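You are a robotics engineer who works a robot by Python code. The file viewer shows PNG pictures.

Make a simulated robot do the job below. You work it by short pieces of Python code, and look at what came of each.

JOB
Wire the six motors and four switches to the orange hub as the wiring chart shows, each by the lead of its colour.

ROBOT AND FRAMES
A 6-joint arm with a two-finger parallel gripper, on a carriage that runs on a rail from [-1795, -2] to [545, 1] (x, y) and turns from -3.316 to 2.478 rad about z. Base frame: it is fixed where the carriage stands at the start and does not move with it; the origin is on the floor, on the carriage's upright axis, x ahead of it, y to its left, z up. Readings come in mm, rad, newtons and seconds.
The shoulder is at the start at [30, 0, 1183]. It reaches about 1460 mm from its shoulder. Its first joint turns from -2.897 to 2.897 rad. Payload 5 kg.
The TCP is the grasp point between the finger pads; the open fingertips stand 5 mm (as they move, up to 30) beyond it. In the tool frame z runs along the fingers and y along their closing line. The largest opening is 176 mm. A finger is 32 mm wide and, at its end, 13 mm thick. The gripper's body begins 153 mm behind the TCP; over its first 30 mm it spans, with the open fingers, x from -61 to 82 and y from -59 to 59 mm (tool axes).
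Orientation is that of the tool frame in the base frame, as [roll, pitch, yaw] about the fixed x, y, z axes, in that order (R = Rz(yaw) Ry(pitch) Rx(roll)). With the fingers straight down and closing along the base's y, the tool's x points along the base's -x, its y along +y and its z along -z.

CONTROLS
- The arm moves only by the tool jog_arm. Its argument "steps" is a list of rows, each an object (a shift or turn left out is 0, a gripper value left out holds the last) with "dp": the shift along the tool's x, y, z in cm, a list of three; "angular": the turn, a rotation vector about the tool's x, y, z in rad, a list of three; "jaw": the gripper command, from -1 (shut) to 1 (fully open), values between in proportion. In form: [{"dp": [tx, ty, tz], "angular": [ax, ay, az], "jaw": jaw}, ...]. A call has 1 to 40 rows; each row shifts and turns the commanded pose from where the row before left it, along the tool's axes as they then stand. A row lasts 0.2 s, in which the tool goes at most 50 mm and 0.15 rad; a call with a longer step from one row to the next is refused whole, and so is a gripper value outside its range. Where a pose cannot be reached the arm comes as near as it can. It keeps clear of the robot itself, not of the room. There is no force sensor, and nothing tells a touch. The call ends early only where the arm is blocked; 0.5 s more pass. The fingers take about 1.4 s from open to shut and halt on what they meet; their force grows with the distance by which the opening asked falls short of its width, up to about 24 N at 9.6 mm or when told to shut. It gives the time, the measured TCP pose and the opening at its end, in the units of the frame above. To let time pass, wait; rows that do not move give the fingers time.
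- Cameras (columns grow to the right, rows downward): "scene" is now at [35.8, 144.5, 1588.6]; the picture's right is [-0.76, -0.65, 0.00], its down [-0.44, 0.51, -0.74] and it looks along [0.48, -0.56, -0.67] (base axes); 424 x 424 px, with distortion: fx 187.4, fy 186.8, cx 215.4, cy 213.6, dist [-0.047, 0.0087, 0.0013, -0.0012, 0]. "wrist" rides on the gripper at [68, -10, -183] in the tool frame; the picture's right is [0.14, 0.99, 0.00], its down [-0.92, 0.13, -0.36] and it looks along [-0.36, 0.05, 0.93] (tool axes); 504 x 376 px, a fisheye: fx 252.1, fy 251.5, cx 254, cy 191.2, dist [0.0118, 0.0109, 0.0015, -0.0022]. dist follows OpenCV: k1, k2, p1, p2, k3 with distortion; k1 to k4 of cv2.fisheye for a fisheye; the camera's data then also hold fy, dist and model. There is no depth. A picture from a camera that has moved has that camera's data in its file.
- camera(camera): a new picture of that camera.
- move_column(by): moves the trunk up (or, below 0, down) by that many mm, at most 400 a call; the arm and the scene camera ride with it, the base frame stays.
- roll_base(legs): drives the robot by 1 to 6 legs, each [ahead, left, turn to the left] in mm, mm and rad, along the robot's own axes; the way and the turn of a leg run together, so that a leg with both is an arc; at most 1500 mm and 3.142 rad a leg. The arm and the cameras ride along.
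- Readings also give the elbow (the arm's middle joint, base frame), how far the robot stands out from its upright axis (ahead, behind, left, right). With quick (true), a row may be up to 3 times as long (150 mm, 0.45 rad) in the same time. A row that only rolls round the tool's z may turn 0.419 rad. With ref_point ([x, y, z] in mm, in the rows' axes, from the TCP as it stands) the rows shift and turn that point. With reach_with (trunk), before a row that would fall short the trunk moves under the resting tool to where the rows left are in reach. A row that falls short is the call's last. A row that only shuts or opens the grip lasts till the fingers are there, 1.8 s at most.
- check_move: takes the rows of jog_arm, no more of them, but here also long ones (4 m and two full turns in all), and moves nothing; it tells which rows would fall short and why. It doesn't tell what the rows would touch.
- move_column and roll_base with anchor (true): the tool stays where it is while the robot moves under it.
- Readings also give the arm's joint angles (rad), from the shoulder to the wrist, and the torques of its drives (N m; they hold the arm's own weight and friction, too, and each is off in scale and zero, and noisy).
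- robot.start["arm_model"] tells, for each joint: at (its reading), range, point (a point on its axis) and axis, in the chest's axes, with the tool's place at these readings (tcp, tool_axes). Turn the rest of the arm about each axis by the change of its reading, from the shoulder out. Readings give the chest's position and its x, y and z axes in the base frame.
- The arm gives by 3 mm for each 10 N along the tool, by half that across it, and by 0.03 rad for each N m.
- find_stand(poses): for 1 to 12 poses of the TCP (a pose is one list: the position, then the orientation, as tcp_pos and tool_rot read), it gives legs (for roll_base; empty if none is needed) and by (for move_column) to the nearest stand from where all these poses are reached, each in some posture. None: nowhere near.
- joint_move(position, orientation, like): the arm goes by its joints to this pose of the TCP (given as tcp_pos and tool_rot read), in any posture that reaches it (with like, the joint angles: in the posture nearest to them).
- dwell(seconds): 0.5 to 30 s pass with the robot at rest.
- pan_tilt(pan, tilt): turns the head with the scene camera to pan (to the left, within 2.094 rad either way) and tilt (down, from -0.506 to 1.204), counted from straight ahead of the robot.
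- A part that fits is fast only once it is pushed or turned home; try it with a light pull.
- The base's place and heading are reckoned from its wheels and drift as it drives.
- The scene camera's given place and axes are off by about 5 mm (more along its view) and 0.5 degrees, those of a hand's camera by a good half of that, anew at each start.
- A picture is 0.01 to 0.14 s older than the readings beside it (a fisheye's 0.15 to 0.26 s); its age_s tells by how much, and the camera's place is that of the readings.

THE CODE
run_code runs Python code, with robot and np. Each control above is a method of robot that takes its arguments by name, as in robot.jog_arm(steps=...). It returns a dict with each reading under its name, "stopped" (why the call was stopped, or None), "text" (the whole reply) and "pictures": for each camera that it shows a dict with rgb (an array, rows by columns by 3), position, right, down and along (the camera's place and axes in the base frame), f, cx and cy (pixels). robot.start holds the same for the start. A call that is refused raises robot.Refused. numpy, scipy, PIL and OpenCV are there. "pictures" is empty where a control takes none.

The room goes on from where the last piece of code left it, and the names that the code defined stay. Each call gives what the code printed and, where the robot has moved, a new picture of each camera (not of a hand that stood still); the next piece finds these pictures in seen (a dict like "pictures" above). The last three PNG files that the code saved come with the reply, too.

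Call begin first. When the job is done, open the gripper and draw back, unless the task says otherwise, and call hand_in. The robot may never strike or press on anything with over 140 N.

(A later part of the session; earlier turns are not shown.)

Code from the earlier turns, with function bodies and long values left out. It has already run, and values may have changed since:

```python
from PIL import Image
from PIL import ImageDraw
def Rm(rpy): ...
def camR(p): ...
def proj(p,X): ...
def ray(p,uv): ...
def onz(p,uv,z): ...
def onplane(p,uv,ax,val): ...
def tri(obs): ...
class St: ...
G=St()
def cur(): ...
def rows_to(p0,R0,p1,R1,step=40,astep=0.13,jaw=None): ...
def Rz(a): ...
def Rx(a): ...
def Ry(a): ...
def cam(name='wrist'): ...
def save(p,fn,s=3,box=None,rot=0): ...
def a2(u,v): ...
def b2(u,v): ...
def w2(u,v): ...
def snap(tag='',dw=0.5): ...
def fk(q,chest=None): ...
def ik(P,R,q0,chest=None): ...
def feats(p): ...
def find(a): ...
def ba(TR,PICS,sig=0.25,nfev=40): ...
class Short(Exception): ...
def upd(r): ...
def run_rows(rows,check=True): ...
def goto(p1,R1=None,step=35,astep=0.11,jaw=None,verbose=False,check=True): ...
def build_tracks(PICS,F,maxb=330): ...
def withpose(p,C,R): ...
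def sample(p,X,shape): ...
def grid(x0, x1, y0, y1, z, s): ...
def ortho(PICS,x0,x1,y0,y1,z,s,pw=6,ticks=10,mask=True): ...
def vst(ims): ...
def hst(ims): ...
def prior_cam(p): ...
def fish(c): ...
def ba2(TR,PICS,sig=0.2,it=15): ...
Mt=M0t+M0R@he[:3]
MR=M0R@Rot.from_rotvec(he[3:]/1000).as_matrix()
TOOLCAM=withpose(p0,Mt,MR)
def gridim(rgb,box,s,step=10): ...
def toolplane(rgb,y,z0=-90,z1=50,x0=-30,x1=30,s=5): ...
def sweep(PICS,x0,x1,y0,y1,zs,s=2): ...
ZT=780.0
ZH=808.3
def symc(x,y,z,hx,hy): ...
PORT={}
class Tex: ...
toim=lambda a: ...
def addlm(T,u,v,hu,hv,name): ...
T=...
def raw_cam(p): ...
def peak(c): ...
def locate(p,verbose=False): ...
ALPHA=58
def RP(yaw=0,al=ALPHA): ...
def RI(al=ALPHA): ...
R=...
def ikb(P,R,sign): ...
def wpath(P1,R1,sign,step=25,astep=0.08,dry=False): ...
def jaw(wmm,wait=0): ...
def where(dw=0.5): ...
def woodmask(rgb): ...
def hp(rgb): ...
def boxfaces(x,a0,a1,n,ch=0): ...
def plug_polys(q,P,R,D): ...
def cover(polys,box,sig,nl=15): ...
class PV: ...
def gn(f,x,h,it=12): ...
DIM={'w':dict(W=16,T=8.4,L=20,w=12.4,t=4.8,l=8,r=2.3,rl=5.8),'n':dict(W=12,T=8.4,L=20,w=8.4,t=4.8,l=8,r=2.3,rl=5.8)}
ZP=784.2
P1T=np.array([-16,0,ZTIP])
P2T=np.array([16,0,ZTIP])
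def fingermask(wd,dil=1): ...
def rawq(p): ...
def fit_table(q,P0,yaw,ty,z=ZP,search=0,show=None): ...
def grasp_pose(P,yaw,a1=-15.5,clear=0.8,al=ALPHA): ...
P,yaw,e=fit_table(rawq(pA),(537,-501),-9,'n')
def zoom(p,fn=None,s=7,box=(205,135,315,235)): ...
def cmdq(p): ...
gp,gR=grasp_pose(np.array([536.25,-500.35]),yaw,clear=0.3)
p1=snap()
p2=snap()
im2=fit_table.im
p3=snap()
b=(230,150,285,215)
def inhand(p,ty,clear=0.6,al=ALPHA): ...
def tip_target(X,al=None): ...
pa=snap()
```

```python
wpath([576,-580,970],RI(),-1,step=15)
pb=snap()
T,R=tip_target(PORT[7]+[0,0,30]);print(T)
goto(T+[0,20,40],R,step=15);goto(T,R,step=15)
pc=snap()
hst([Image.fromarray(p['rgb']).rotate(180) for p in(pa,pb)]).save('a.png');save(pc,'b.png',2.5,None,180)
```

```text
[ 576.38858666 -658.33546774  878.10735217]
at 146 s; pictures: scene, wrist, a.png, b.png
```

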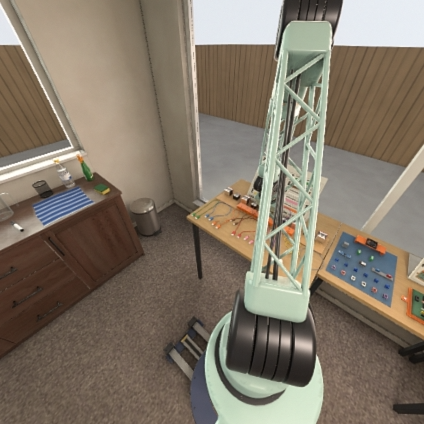

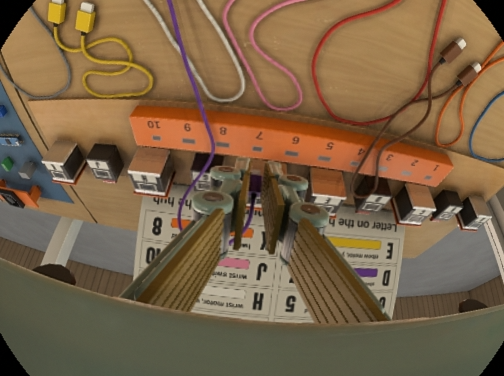

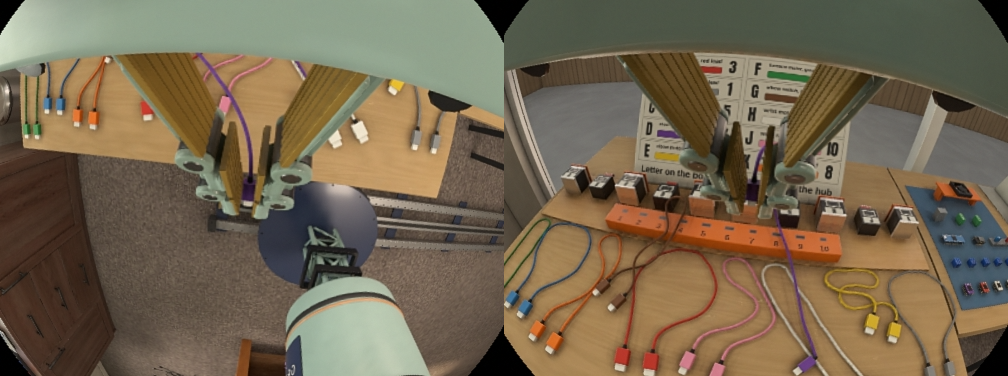

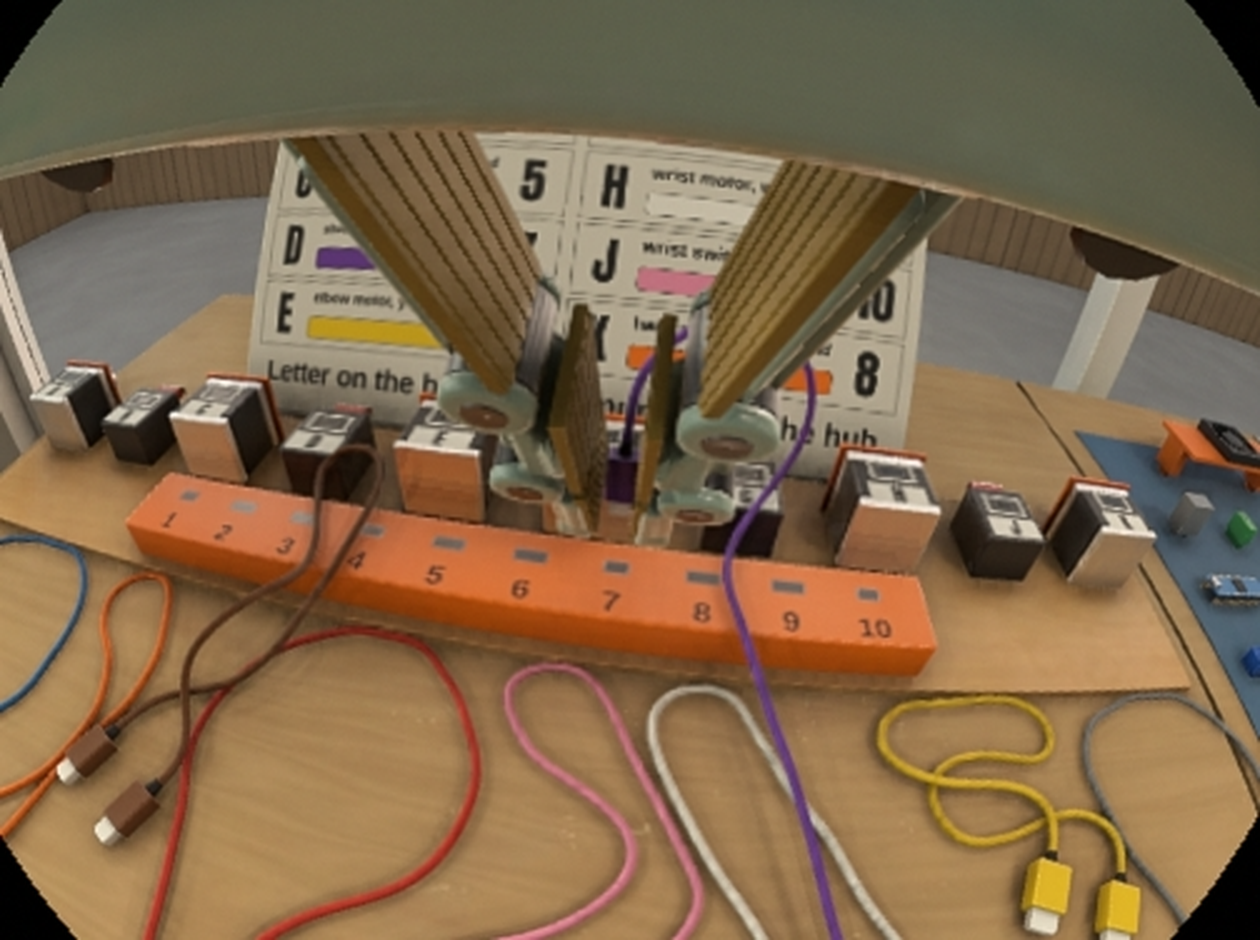

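```python
def tip_now(q): return q['TP']+q['TR']@(G.h['P']+G.h['R']@[0,8,0])
def multi(pts,R=None,step=6):
    R=G.R if R is None else R
    rows=[];p,r=G.p,G.R
    for P in pts: rows+=rows_to(p,r,P,R,step,0.1);p,r=np.asarray(P,float),R
    res=run_rows(rows,check=False);G.p=p.copy();G.R=R.copy();return res
def hover(port,hz=2.5,off=(0,0),tol=0.22,n=6):
    X=PORT[port]+[off[0],off[1],hz];T,R=tip_target(X)
    if not hasattr(G,'bias'): G.bias=np.zeros(3)
    T=T-G.bias
    if np.linalg.norm(G.p-T)>12: goto(T+[0,0,8],R,step=10)
    for i in range(n):
        multi([T+[2,3,5],T+[2,3,5],T+[0,0,3],T],R)
        q=where(0.6);e=tip_now(q)-X
        print('hover',port,'err',e.round(2),'n',q['n'],'res',round(q.get('res',-1),2),(q['er']*1000).round(0))
        G.bias=tip_now(q)-(G.p+G.R@(G.h['P']+G.h['R']@[0,8,0]))
        if abs(e[0])<tol*1.3 and abs(e[1])<tol and abs(e[2])<1: break
        T=T-e*(1 if i<2 else 0.6)
    return q
q=hover(7)
h=inhand(q,'n');print(h['a'],h['x'],G.last['joint torques'])
def overlay(q,port,s=10,box=(228,150,288,215)):
    im=Image.fromarray(q['rgb']).crop(box);im=im.resize((im.width*s,im.height*s),Image.BICUBIC);im0=im.copy();dr=ImageDraw.Draw(im)
    D=DIM[G.h['ty']]
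    def poly(X,c):
        u=(proj(q,X)-box[:2]+.5)*s;dr.line([tuple(a) for a in u]+[tuple(u[0])],fill=c)
    poly(PORT[port]+np.array([[-1,-1,0],[1,-1,0],[1,1,0],[-1,1,0]])*[D['w']/2+.4,2.8,0],'lime')
    for l,uv in plug_polys(TOOLCAM,G.h['P'],G.h['R'],D):
        if l in(4,10,1):
            u=(uv-box[:2]+.5)*s;dr.line([tuple(a) for a in u]+[tuple(u[0])],fill='cyan')
    return hst([im0.rotate(180),im.rotate(180)])
overlay(q,7).save('a.png')
```

```text
hover 7 err [ 1.03 -2.18  0.88] n 31 res 0.09 [ 1. -5. -4.]
hover 7 err [-0.18  0.14 -0.45] n 29 res 0.09 [ 1. -5. -4.]
15.559012380615375 0.16043468241230338 [-3.44, -68.03, 1.18, -5.04, 0.95, -2.43, 0.07]
at 151 s; pictures: scene, wrist, a.png
```

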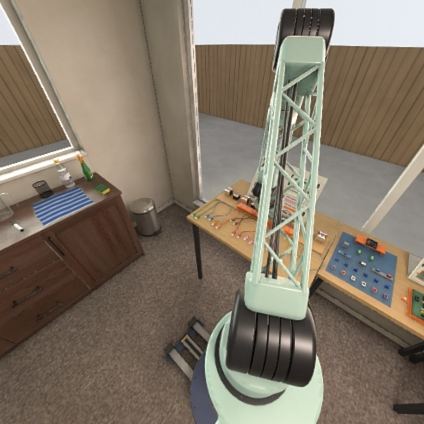

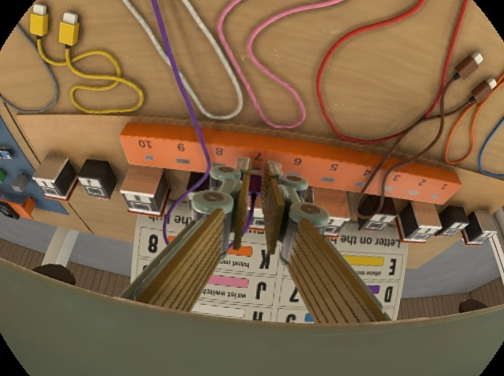

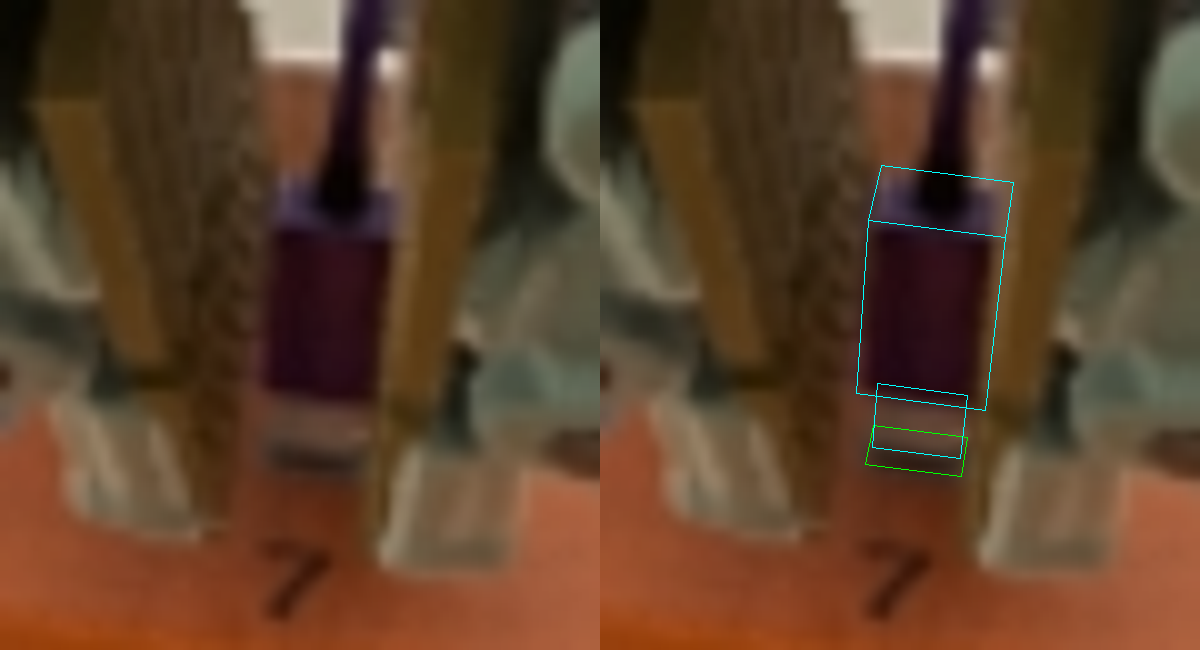

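```python
def stepdown(port,dz,d=(0,0),show=True):
    goto(G.p+[d[0],d[1],-dz],step=3,check=False);q=where()
    t=tip_now(q)-PORT[port];lag=tip_now(q)-(G.p+G.R@(G.h['P']+G.h['R']@[0,8,0]))-G.bias
    if show: print('tip',t.round(2),'lag',lag.round(2),'er',(q['er']*1000).round(0),'tq',G.last['joint torques'],'w',G.last['width'])
    return q,t,lag
ims=[]
for i in range(5):
    q,t,lag=stepdown(7,1.6);ims.append(zoom(q,s=6,box=(235,150,280,205)))
    if lag[2]>1.6:break
hst(ims).save('a.png')
```

```text
tip [-0.13 -0.17 -0.  ] lag [ 0.05 -0.31 -0.46] er [-1. -5. -3.] tq [-3.06, -66.97, 2.07, -3.69, 1.3, -1.61, 0.28] w 12.0
tip [-0.13 -0.22 -0.81] lag [ 0.05 -0.36  0.34] er [-0. -5. -3.] tq [-2.56, -67.66, 1.54, -5.59, 1.07, -1.69, 0.09] w 12.0
tip [ 0.43 -0.09 -1.98] lag [ 0.61 -0.23  0.76] er [-6. -5. -2.] tq [-1.8, -64.11, 2.07, -3.98, 1.42, -0.21, -0.05] w 12.0
tip [ 0.25 -0.08 -2.5 ] lag [ 0.43 -0.22  1.85] er [-7. -0. -4.] tq [-3.18, -63.72, 0.51, -5.86, 1.01, -0.23, -0.01] w 12.0
at 155 s; pictures: scene, wrist, a.png
```

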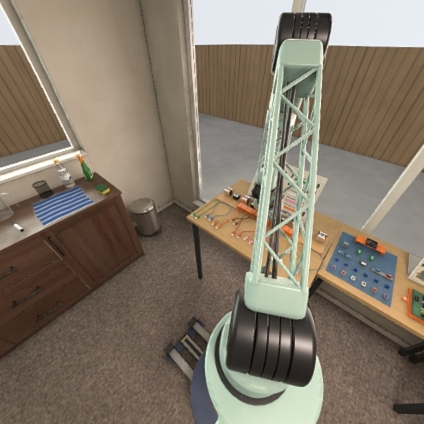

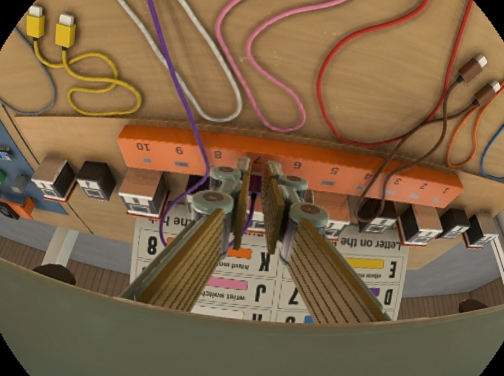

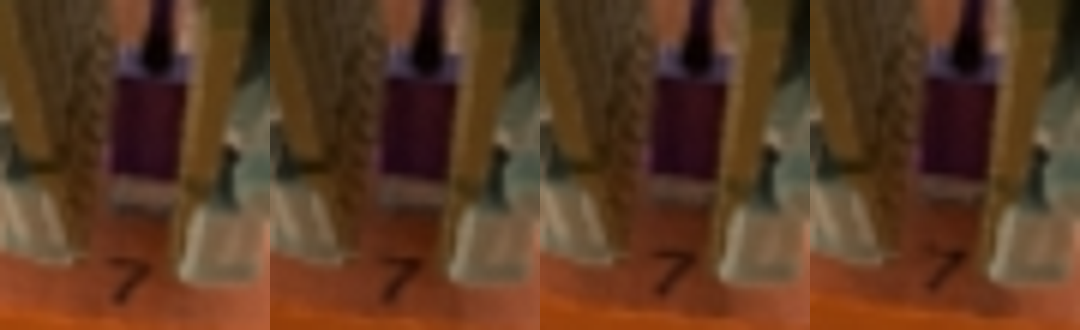

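```python
ims=[]
for i in range(4):
    q,t,lag=stepdown(7,1.5);ims.append(zoom(q,s=6,box=(235,150,280,205)))
    print('  P2 above',((q['TP']+q['TR']@P2T)[2]-ZH).round(2))
    if lag[2]>4.5:break
hst(ims).save('a.png')
```

```text
tip [ 0.18 -0.11 -3.57] lag [ 0.36 -0.25  2.28] er [-9. -1. -3.] tq [-4.38, -61.36, 3.59, -4.71, 0.79, 0.09, 0.0] w 12.0
  P2 above 2.53
tip [ 0.19 -0.09 -4.14] lag [ 0.38 -0.23  3.21] er [-11.  -1.  -3.] tq [-3.12, -60.28, 2.5, -3.28, 0.89, 0.85, 0.15] w 12.0
  P2 above 1.92
tip [ 0.23 -0.03 -6.55] lag [ 0.41 -0.17  2.3 ] er [-10.  -1.  -4.] tq [-3.69, -62.1, 0.46, -4.15, 0.78, 0.33, 0.15] w 12.0
  P2 above -0.46
tip [ 0.27 -0.16 -7.74] lag [ 0.45 -0.3   2.61] er [-9. -1. -4.] tq [-4.39, -61.2, 1.94, -3.24, 0.89, 0.26, 0.28] w 12.0
  P2 above -1.65
at 159 s; pictures: scene, wrist, a.png
```

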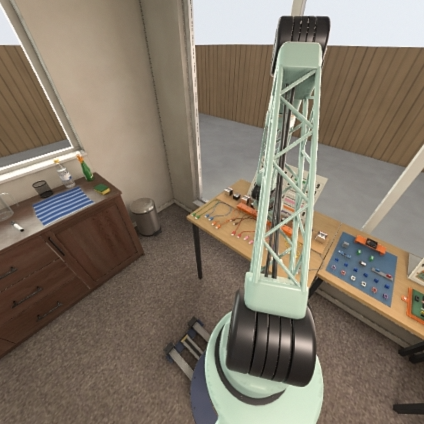

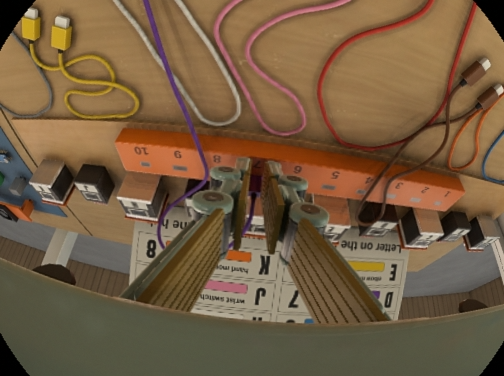

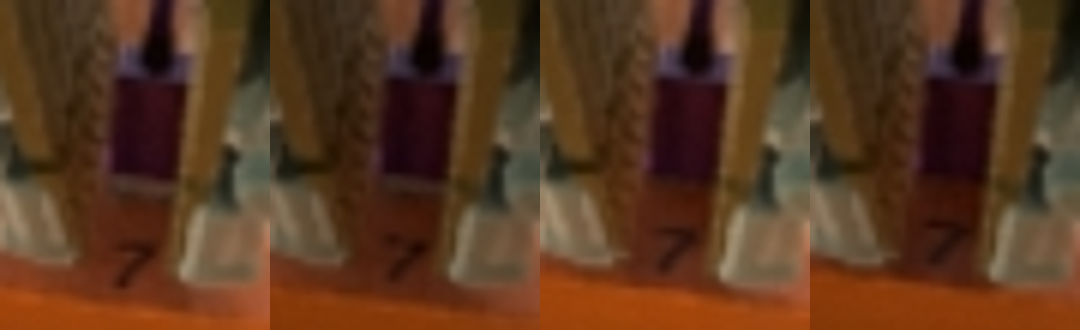

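```python
ims=[]
for i in range(3):
    q,t,lag=stepdown(7,1.2);ims.append(zoom(q,s=8,box=(235,150,280,205)))
    print('  P2 above',((q['TP']+q['TR']@P2T)[2]-ZH).round(2))
    if lag[2]>4.5:break
hst(ims).save('a.png')
```

```text
tip [ 0.23 -0.11 -8.3 ] lag [ 0.41 -0.25  3.25] er [-9. -1. -4.] tq [-3.62, -59.08, 1.33, -4.35, 0.97, 0.87, 0.36] w 12.0
  P2 above -2.2
tip [ 0.22 -0.11 -8.28] lag [ 0.41 -0.25  4.46] er [-10.  -1.  -4.] tq [-2.69, -57.14, 1.73, -2.59, 0.73, 1.97, 0.14] w 12.0
  P2 above -2.21
tip [ 0.21 -0.13 -8.29] lag [ 0.4  -0.27  5.66] er [-11.  -1.  -3.] tq [-2.8, -53.98, 1.43, -2.3, 0.79, 2.8, 0.24] w 12.0
  P2 above -2.23
at 162 s; pictures: scene, wrist, a.png
```

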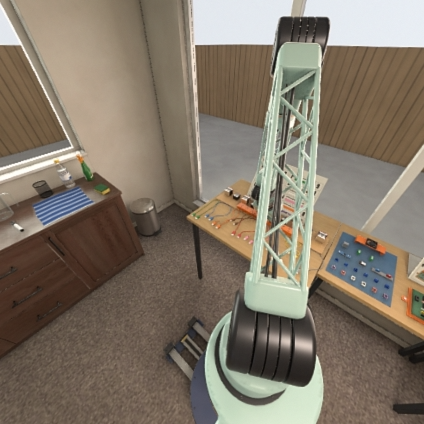

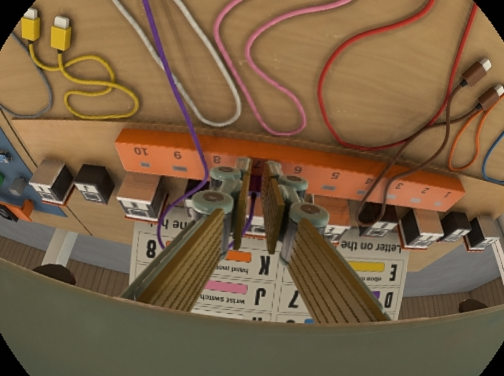

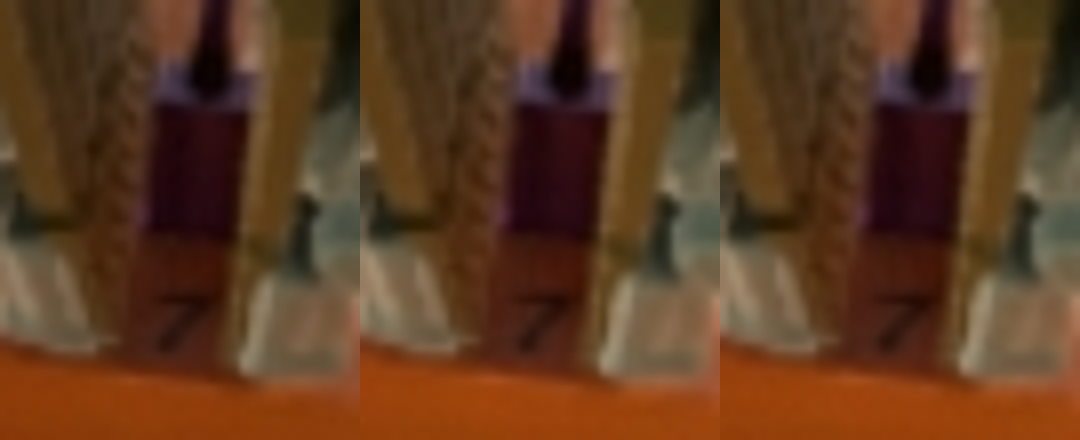

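```python
q,t,lag=stepdown(7,-5.66);q,t,lag=stepdown(7,-1.2);
q,t,lag=stepdown(7,5.5);q,t,lag=stepdown(7,-4)
print(jaw(19));q=where();im1=zoom(q,s=8,box=(225,150,290,205))
goto(G.p-G.R[:,2]*30,step=8);q2=where();im2=zoom(q2,s=8,box=(225,150,290,205))
goto(G.p+[0,40,50],step=15);jaw(176);q3=where()
hst([im1,im2]).save('a.png');save(q3,'b.png',2.5,None,180)
```

```text
tip [ 0.28 -0.01 -8.22] lag [ 0.46 -0.15  0.06] er [-3. -2. -2.] tq [-4.39, -68.4, 2.99, -3.72, 0.77, -1.2, 0.06] w 12.0
tip [ 0.26 -0.11 -8.35] lag [ 0.44 -0.25 -1.26] er [ 3. -0. -2.] tq [-2.84, -73.94, 2.06, -7.1, 1.5, -2.5, -0.14] w 12.0
tip [ 0.38 -0.19 -8.36] lag [ 0.56 -0.33  4.23] er [-7. -1. -4.] tq [-2.67, -61.35, 2.86, -5.46, 0.65, -0.12, 0.21] w 12.0
tip [ 0.37 -0.18 -8.33] lag [ 0.55 -0.32  0.26] er [-2. -1. -2.] tq [-1.1, -66.41, 3.38, -6.15, 1.35, -1.58, -0.15] w 12.0
18.8
at 172 s; pictures: scene, wrist, a.png, b.png
```

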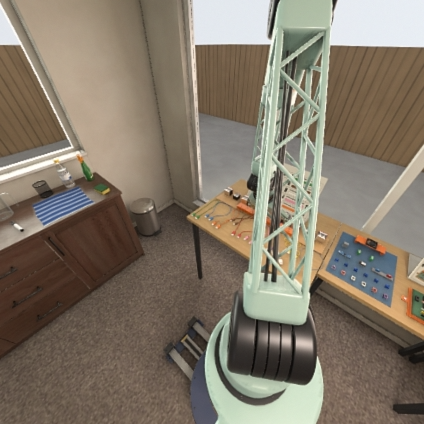

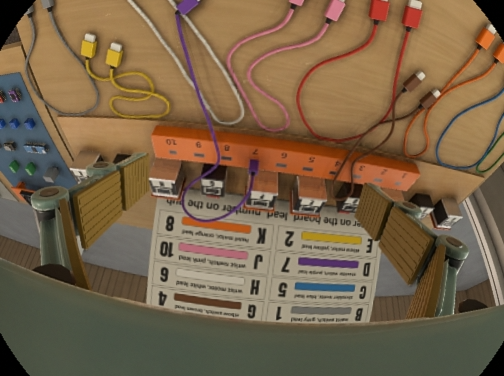

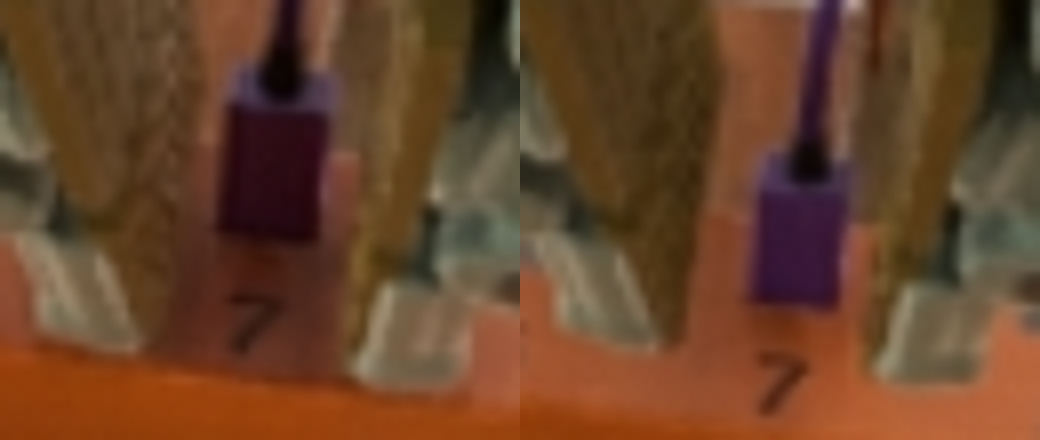

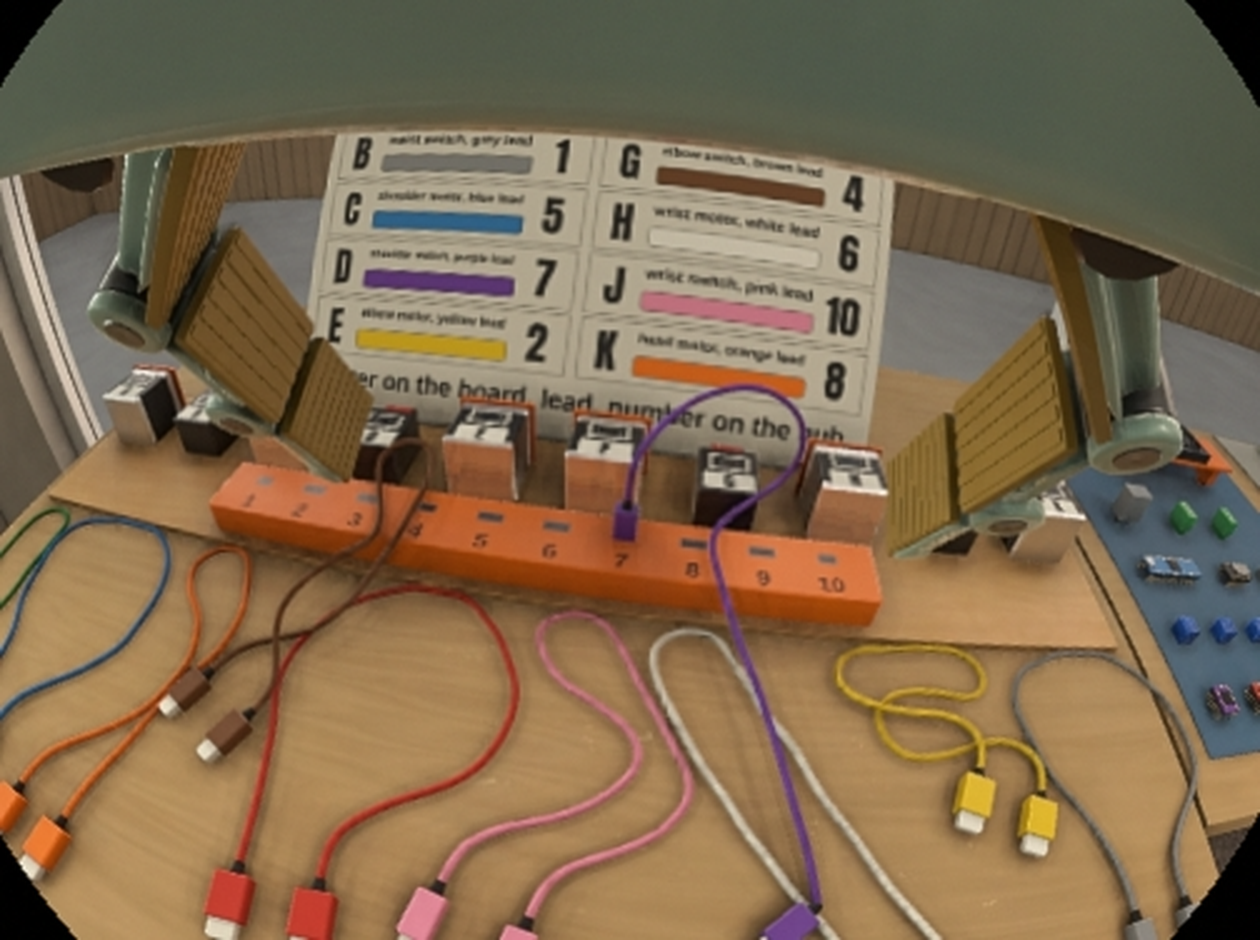

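```python
RUP=Rx(-90)
def seated(qs,port,ty):
    D=DIM[ty];P0=PORT[port].copy();out=[]
    D2=dict(D,l=0.01)
    Vs=[PV(q,P0,RUP,D2,margin=2,ignore=fingermask(q['w'],0),amin=-24) for q in qs]
    x,e=gn(lambda x:np.concatenate([v.res(P0+[x[0],0,x[1]],RUP,D2,sig=.65) for v in Vs]),[0,0],[.25,.25])
    seated.im=hst([v.show(P0+[x[0],0,x[1]],RUP,D2,z=5).rotate(180) for v in Vs])
    return x.round(2),round(e,1)
print(seated([q2],7,'n'),seated([q3],7,'n'))
def topview(qs,x0=240,x1=1010,y0=-800,y1=-385,s=1.8,z=785,ticks=50):
    return ortho(qs,x0,x1,y0,y1,z,s,ticks=ticks)
wpath([520,-520,920],RP(0,15),1);pA=rawq(snap())
vst([topview([pA],420,620,-600,-430,4,ticks=20),seated.im]).save('a.png')
```

```text
(array([ 0.11, -1.1 ]), np.float64(8.5)) (array([ 0.18, -0.89]), np.float64(7.7))
at 177 s; pictures: scene, wrist, a.png
```

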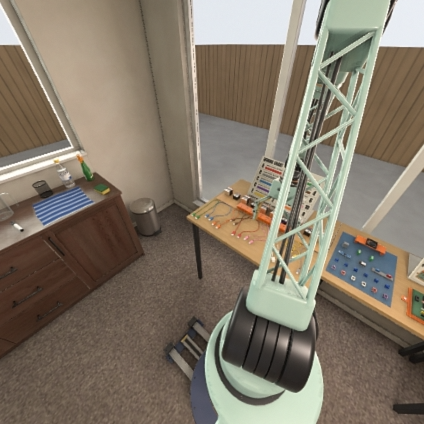

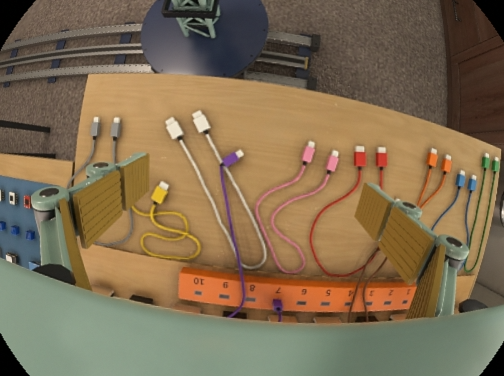

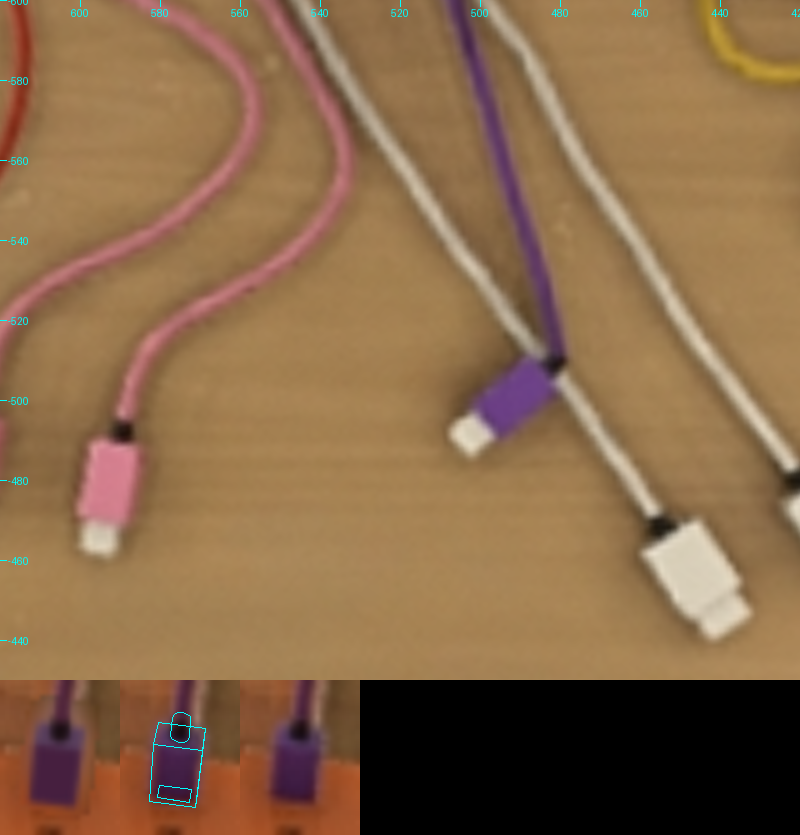

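```python
def ensure_plus(P,R):
    if G.last['joint angles'][5]<0.15: wpath(P,R,1,step=20)
    else: wpath(P,R,1,step=30,astep=0.11)
def pick(P,yaw,ty,al=ALPHA,a1=-16,clear=0.5,op=9,z=ZP):
    W=DIM[ty]['W'];gp,gR=grasp_pose(P,yaw,a1,clear,al)
    if abs(G.last['width']-(W+op))>2: jaw(W+op)
    ensure_plus(gp+[0,0,70],gR);goto(gp+[0,0,12],gR,step=15)
    p=snap();Pc,yc,e=fit_table(cmdq(p),P,yaw,ty,z=z);pick.ims=[fit_table.im]
    print('pre',Pc.round(1),round(yc,1),round(e,1))
    if np.linalg.norm(Pc[:2]-np.array(P[:2]))>5 or abs(yc-yaw)>10: raise Short('plug not where expected')
    yc=(yc+yaw)/2
    gp,gR=grasp_pose(Pc,yc,a1,clear,al)
    goto(gp+[0,0,6],gR,step=4);t0=G.last['joint torques'];goto(gp,gR,step=3);p1=snap()
    print('down: P1z',(rawq(p1)['TP']+rawq(p1)['TR']@P1T)[2].round(1),'dtq',np.round(np.array(G.last['joint torques'])-t0,2)[[1,5]])
    wd=jaw(0,2);p2=snap();G.h=inhand(p2,ty,clear+0.1,al);G.h['yaw']=yc;G.h['gp']=gp;G.h['p2']=p2
    G.h['z2']=[(rawq(a)['TP']-a['cp'])[2] for a in (p,p1,p2)]
    print('grip w',G.last['width'],'a',round(G.h['a'],2),'x',round(G.h['x'],2),'e',round(G.h['e'],1),'dz',np.round(G.h['z2'],1))
    goto(G.p+[0,0,30],step=10);p3=snap();h=inhand(p3,ty,clear+0.1,al)
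    print('lifted w',G.last['width'],'a',round(h['a'],2),'x',round(h['x'],2))
    b=(232,150,282,212);pick.im=hst([zoom(a,s=5,box=b) for a in(p,p1,p2,p3)])
    if abs(G.last['width']-W)>1.2: raise Short('width off')
def place(P,yaw,via=(),drop=0.5):
    h=G.h;gp,gR=grasp_pose(P,yaw,-h['a'],0.6+drop,h['al'])
    for v in via: goto(grasp_pose(v[:2],yaw,-h['a'],v[2],h['al'])[0],gR,step=15)
    goto(gp+[0,0,12],gR,step=15);goto(gp,gR,step=4)
    jaw(DIM[h['ty']]['W']+8,1);goto(gp+[0,0,40],step=12)
P,yaw,e=fit_table(pA,(499,-494),-48,'n');print(P,yaw,e)
pick(P,yaw,'n',al=10,a1=-17);pick.im.save('a.png')
```

```text
[ 499.21799265 -494.08849331  784.2       ] -49.342562017626264 14.572735484169101
pre [ 498.4 -492.6  784.2] -49.3 11.6
down: P1z 780.4 dtq [-0.77  0.06]
grip w 12.1 a 15.79 x 0.09 e 10.9 dz [ 0.8 -0.1 -0.1]
lifted w 12.1 a 15.71 x 0.2
at 188 s; pictures: scene, wrist, a.png
```

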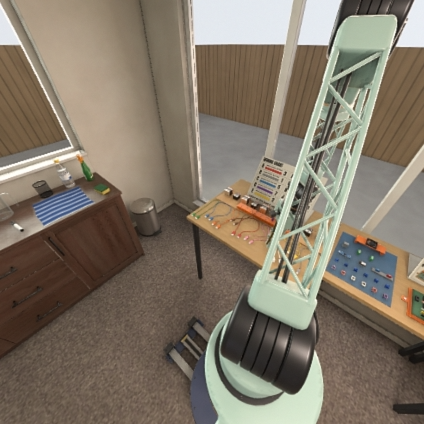

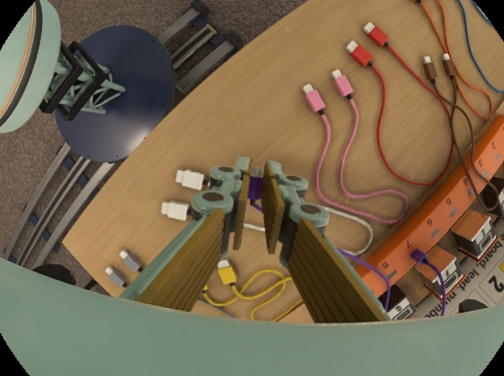

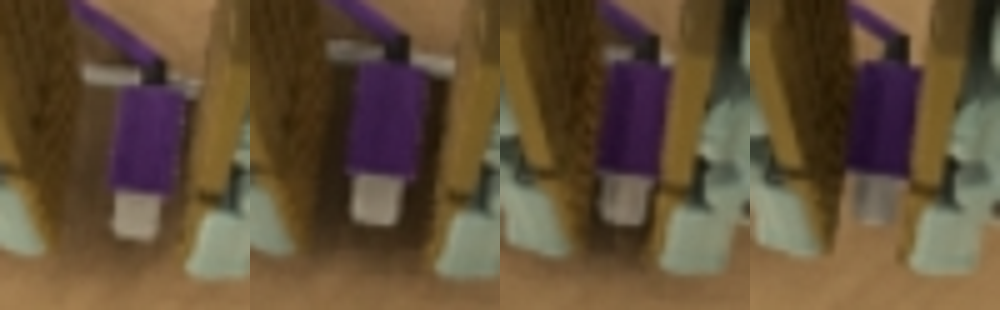

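```python
def carry(xy,h,yaw=0,step=15):
    goto(*grasp_pose(xy,yaw,-G.h['a'],h,G.h['al']),step=step)
carry((565,-420),50);carry((565,-330),40,step=10);pa=snap()
place((558,-414),0)
goto([600,-540,960],RP(0,0));jaw(176);pA=locate(snap())
save(pA,'a.png',2.5,None,180)
```

```text
at 201 s; pictures: scene, wrist, a.png
```

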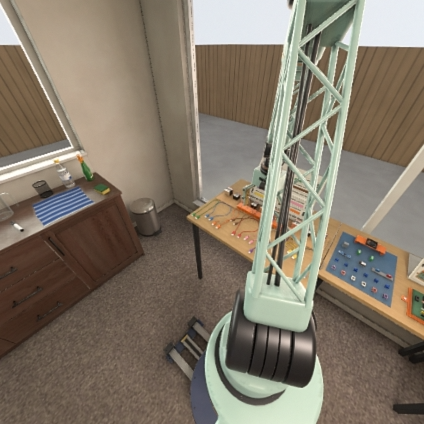

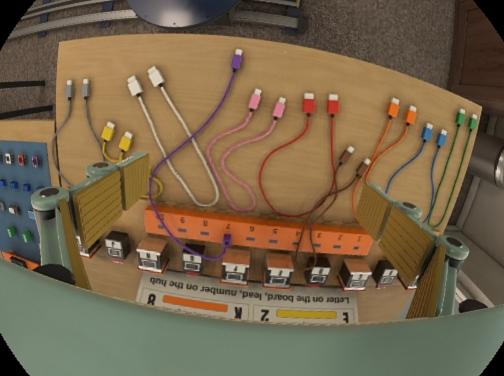

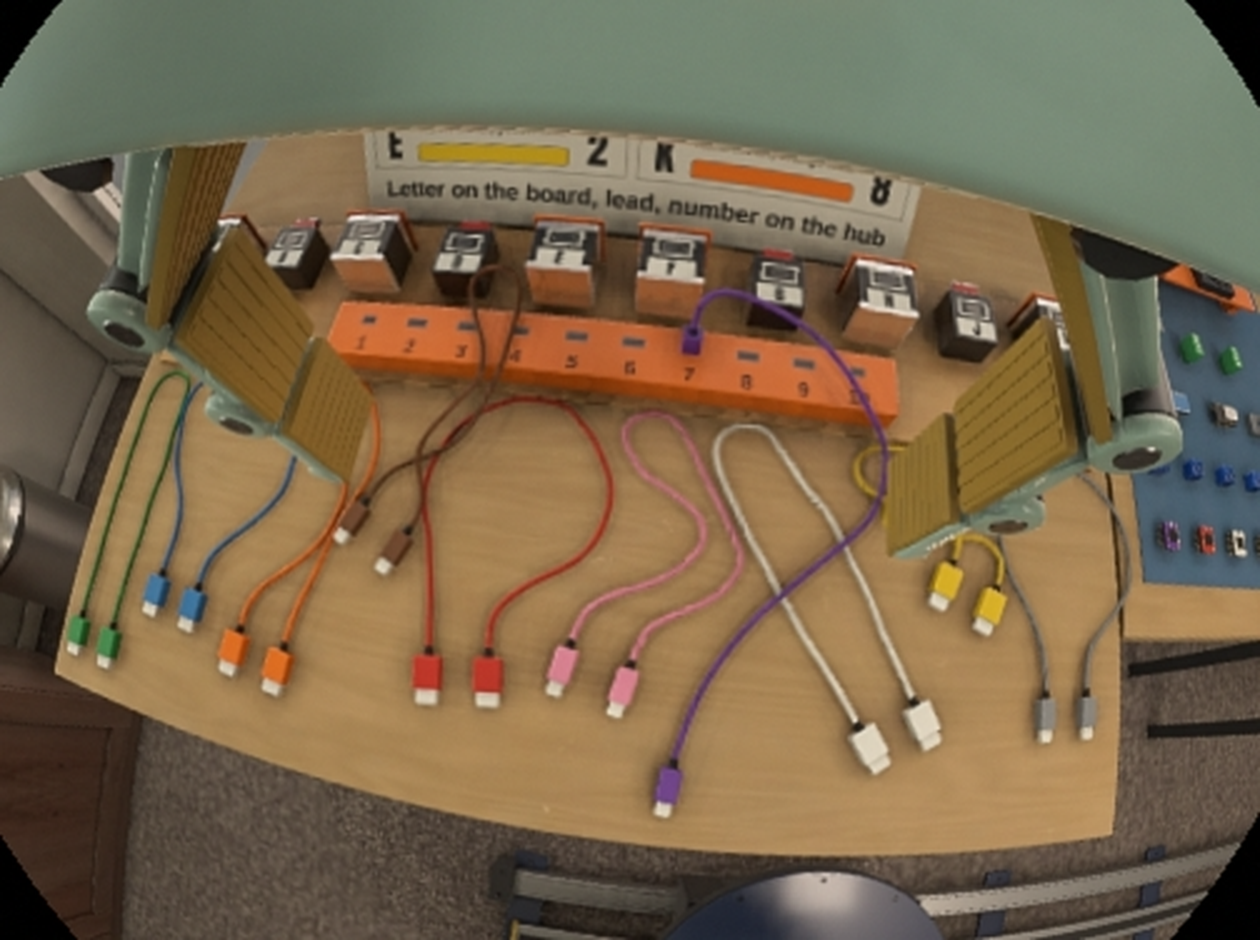

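```python
P,yaw,e=fit_table(pA,(558,-414),0,'n');print(P,yaw,e)
jaw(21)
goto([558,-470,900],RP(0,30))
pick(P,yaw,'n');pick.im.save('a.png')
goto([570,-480,980],RP(0,40),step=20)
wpath([660,-630,1080],RI(),-1,step=15)
T,R=tip_target(PORT['D']+[0,0,35])
goto(T+[0,0,130],R,step=15);pb=snap();goto(T,R,step=12)
pc=snap()
hst([Image.fromarray(p['rgb']).rotate(180).resize((756,564),Image.LANCZOS) for p in(pb,pc)]).save('b.png')
```

```text
[ 560.76625469 -416.66082651  784.2       ] -4.849632150500021 5.306757036990119
pre [ 558.8 -415.   784.2] -4.4 5.7
down: P1z 780.4 dtq [ 0.09 -0.35]
grip w 12.0 a 16.4 x 0.24 e 8.7 dz [ 1.2 -0.   0.1]
lifted w 12.0 a 16.5 x -0.09
at 226 s; pictures: scene, wrist, a.png, b.png
```

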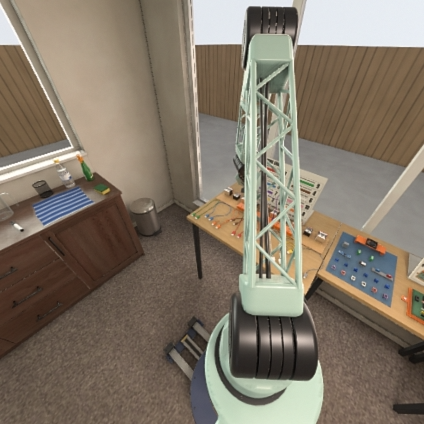

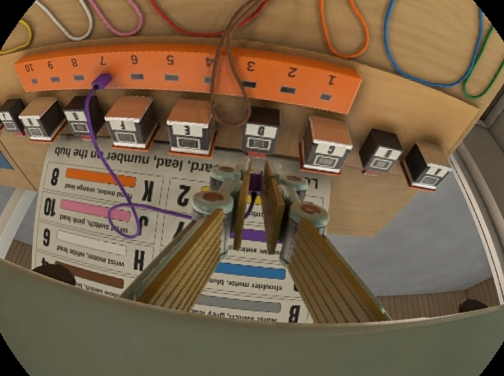

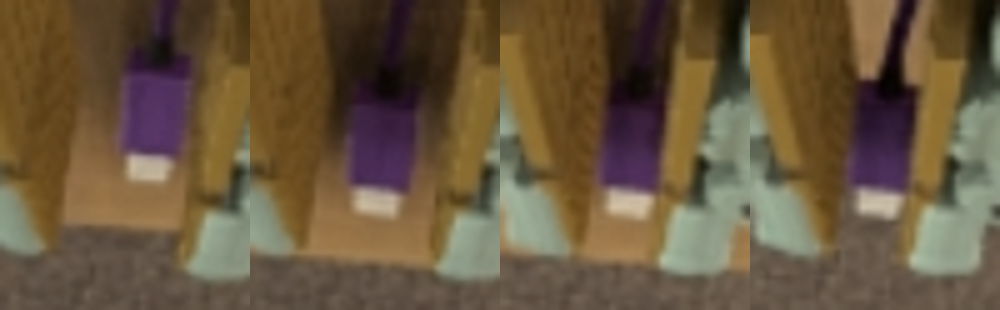

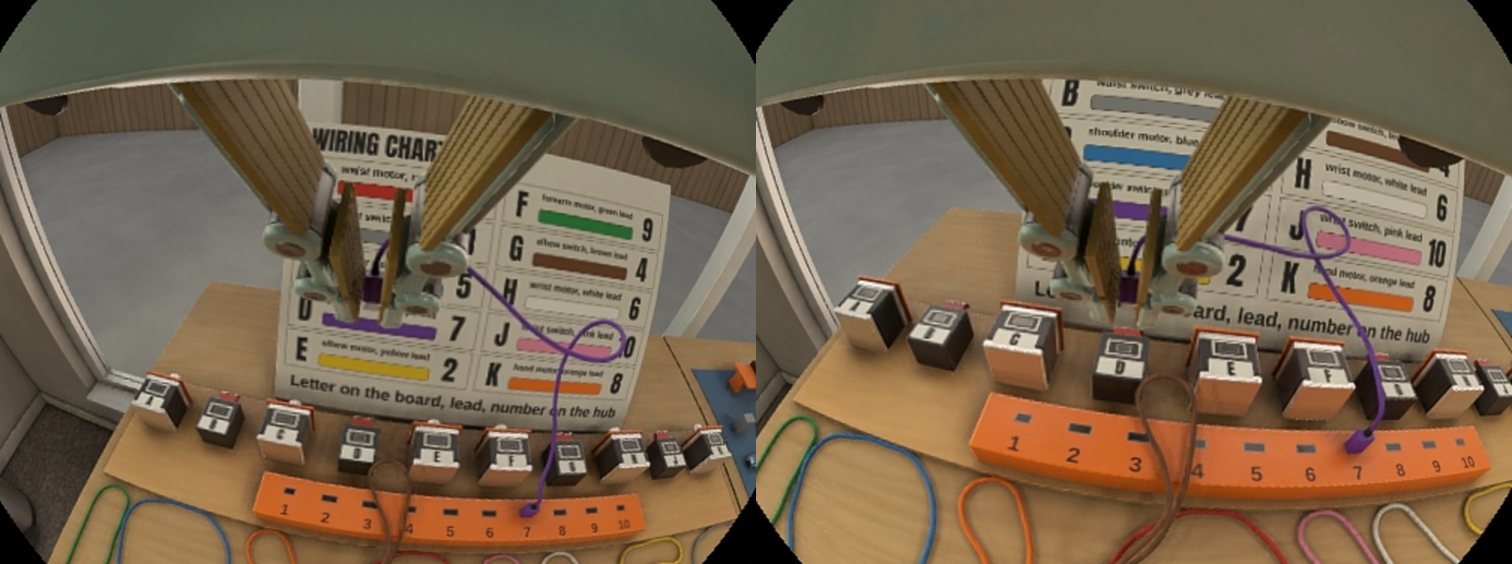

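```python
def insert(port,off=(0,0)):
    q=hover(port,off=off);ims=[zoom(q,s=5,box=(235,150,280,205))]
    h=inhand(q,G.h['ty'],0.6,G.h['al']);print('in hand a %.2f (was %.2f) x %.2f'%(h['a'],G.h['a'],h['x']))
    ok=False;last=99
    for i in range(16):
        q,t,lag=stepdown(port,2.0 if i<1 else 1.6,show=False)
        print('  tip %s lag %.1f n%d tq %s'%(t.round(1),lag[2],q['n'],[G.last['joint torques'][k] for k in(1,5)]))
        if i in(2,4): ims.append(zoom(q,s=5,box=(235,150,280,205)))
        if t[2]>-1.5 and lag[2]>3.0: print('ON THE RIM');break
        if lag[2]>4.8 and abs(t[2]-last)<0.25: ok=t[2]<-7.3;break
        if lag[2]>6.5 or t[2]<-10.5:break
        last=t[2]
    ims.append(zoom(q,s=5,box=(235,150,280,205)));insert.im=hst(ims)
    q,t2,lag=stepdown(port,-lag[2]+0.2,show=False)
    print('ok' if ok else 'NOT SEATED','depth',t[2].round(2));insert.t=t
    return ok
def pulltest(port):
    q,t,lag=stepdown(port,-1.5,show=False);print('pull: tip z %.2f lag %.1f'%(t[2],lag[2]))
    goto(G.p+[0,0,-5.5],step=3,check=False);goto(G.p+[0,0,4],step=4,check=False)
def release(port,back=(0,40,50)):
    ty=G.h['ty'];jaw(DIM[ty]['W']+7,1)
    goto(G.p-G.R[:,2]*28,step=8);q2=where();print('seated',seated([q2],port,ty));im=zoom(q2,s=5,box=(235,140,280,195))
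    goto(G.p+back,step=12);q3=where();return hst([insert.im,im]),q3
if insert('D'):
    pulltest('D');im,q3=release('D');im.save('a.png');save(q3,'b.png',2,None,180)
else: insert.im.save('a.png')
```

```text
hover D err [-0.88  0.7   0.39] n 36 res 0.09 [-0. -4.  1.]
hover D err [-0.22 -0.03 -0.01] n 36 res 0.09 [-1. -4.  1.]
in hand a 16.33 (was 16.40) x -0.36
  tip [-0.2 -0.2  0.2] lag -0.3 n34 tq [-77.87, -1.84]
  tip [-0.2 -0.3 -0.7] lag 0.4 n34 tq [-76.19, -1.66]
  tip [-0.2 -0.3 -1.9] lag 0.8 n34 tq [-74.07, -1.31]
  tip [ 0.  -0.3 -2.7] lag 1.6 n33 tq [-73.07, -0.42]
  tip [ 0.2 -0.5 -3.5] lag 2.4 n34 tq [-71.55, -1.27]
  tip [ 0.3 -0.6 -4.2] lag 3.3 n33 tq [-67.71, -0.09]
  tip [ 0.3 -0.9 -6.1] lag 3.0 n30 tq [-68.39, -0.4]
  tip [ 0.3 -0.9 -8.1] lag 2.6 n30 tq [-68.23, -0.52]
  tip [ 0.2 -0.9 -8.6] lag 3.7 n30 tq [-68.11, 0.24]
  tip [ 0.2 -0.9 -8.8] lag 5.1 n30 tq [-65.63, 0.11]
ok depth -8.77
pull: tip z -8.54 lag -1.1
seated (array([-0.21, -0.5 ]), np.float64(10.6))
at 248 s; pictures: scene, wrist, a.png, b.png
```

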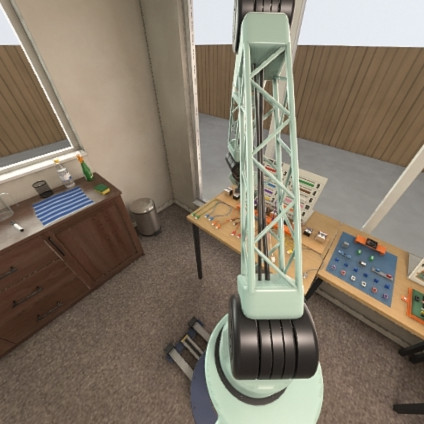

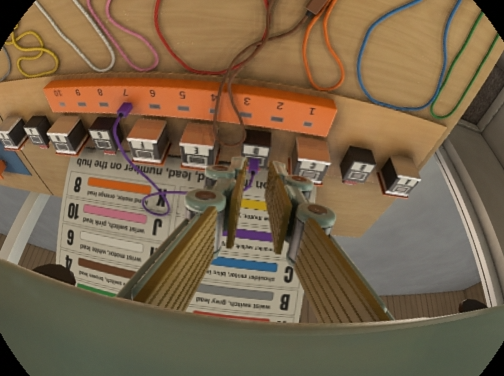

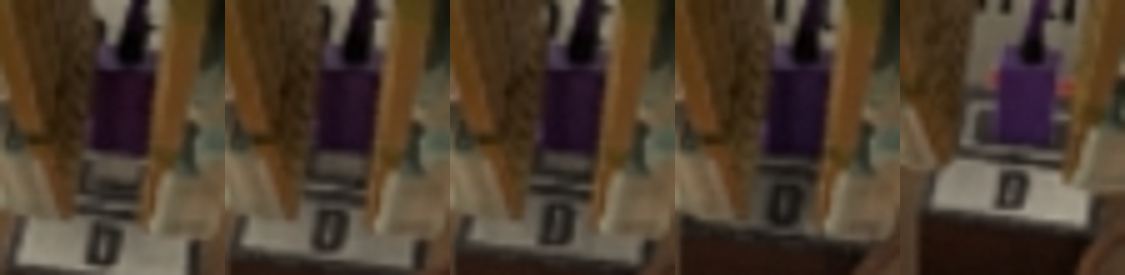

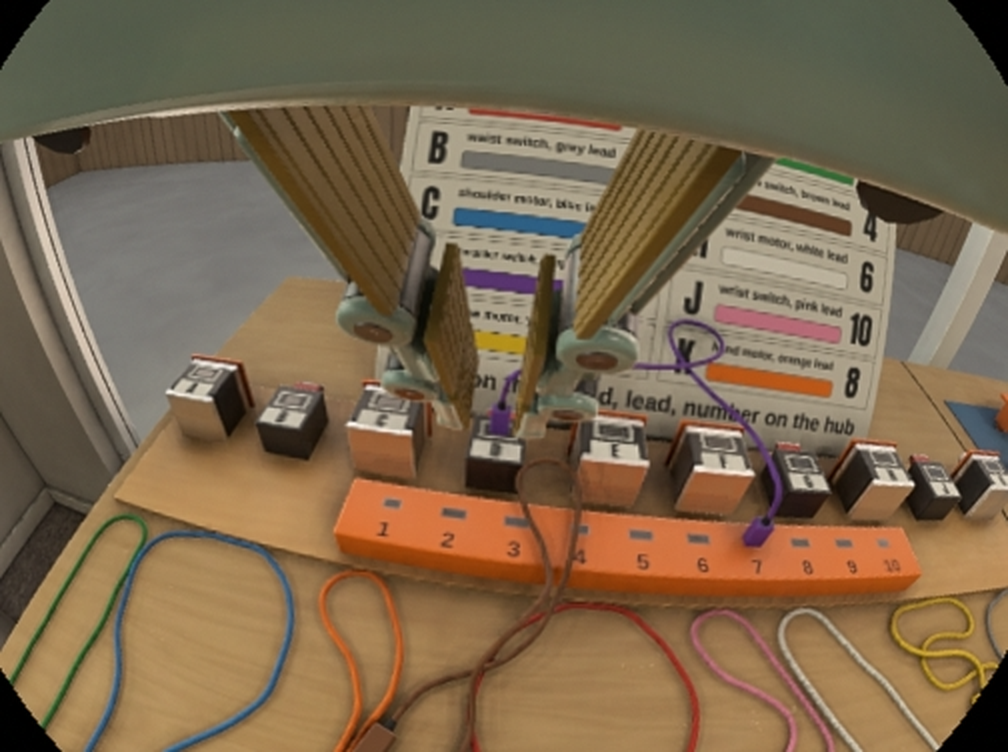

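```python
def look(x,y=-520,z=930,al=12):
    if G.last['joint angles'][5]<0.15:
        if G.p[1]<-640: goto([G.p[0],-630,max(G.p[2],960)],step=20)
    ensure_plus([x,y,z],RP(0,al))
    if G.last['width']<170: jaw(176)
    G.lk=rawq(snap());return G.lk
def tv(q,x,y=-500,hw=130,hh=105,s=3): return topview([q],x-hw,x+hw,y-hh,y+hh,s,ticks=20)
q=look(760);tv(q,760).save('a.png')
print(fit_table(q,(742.5,-528),-22,'n'),fit_table(q,(776,-542),-22,'n'))
```

```text
(array([ 742.94344701, -530.59250122,  784.2       ]), np.float64(-23.473497958137497), np.float64(5.729579830619032)) (array([ 776.25689124, -544.43094949,  784.2       ]), np.float64(-21.96965718269923), np.float64(9.506665133013886))
at 254 s; pictures: scene, wrist, a.png
```

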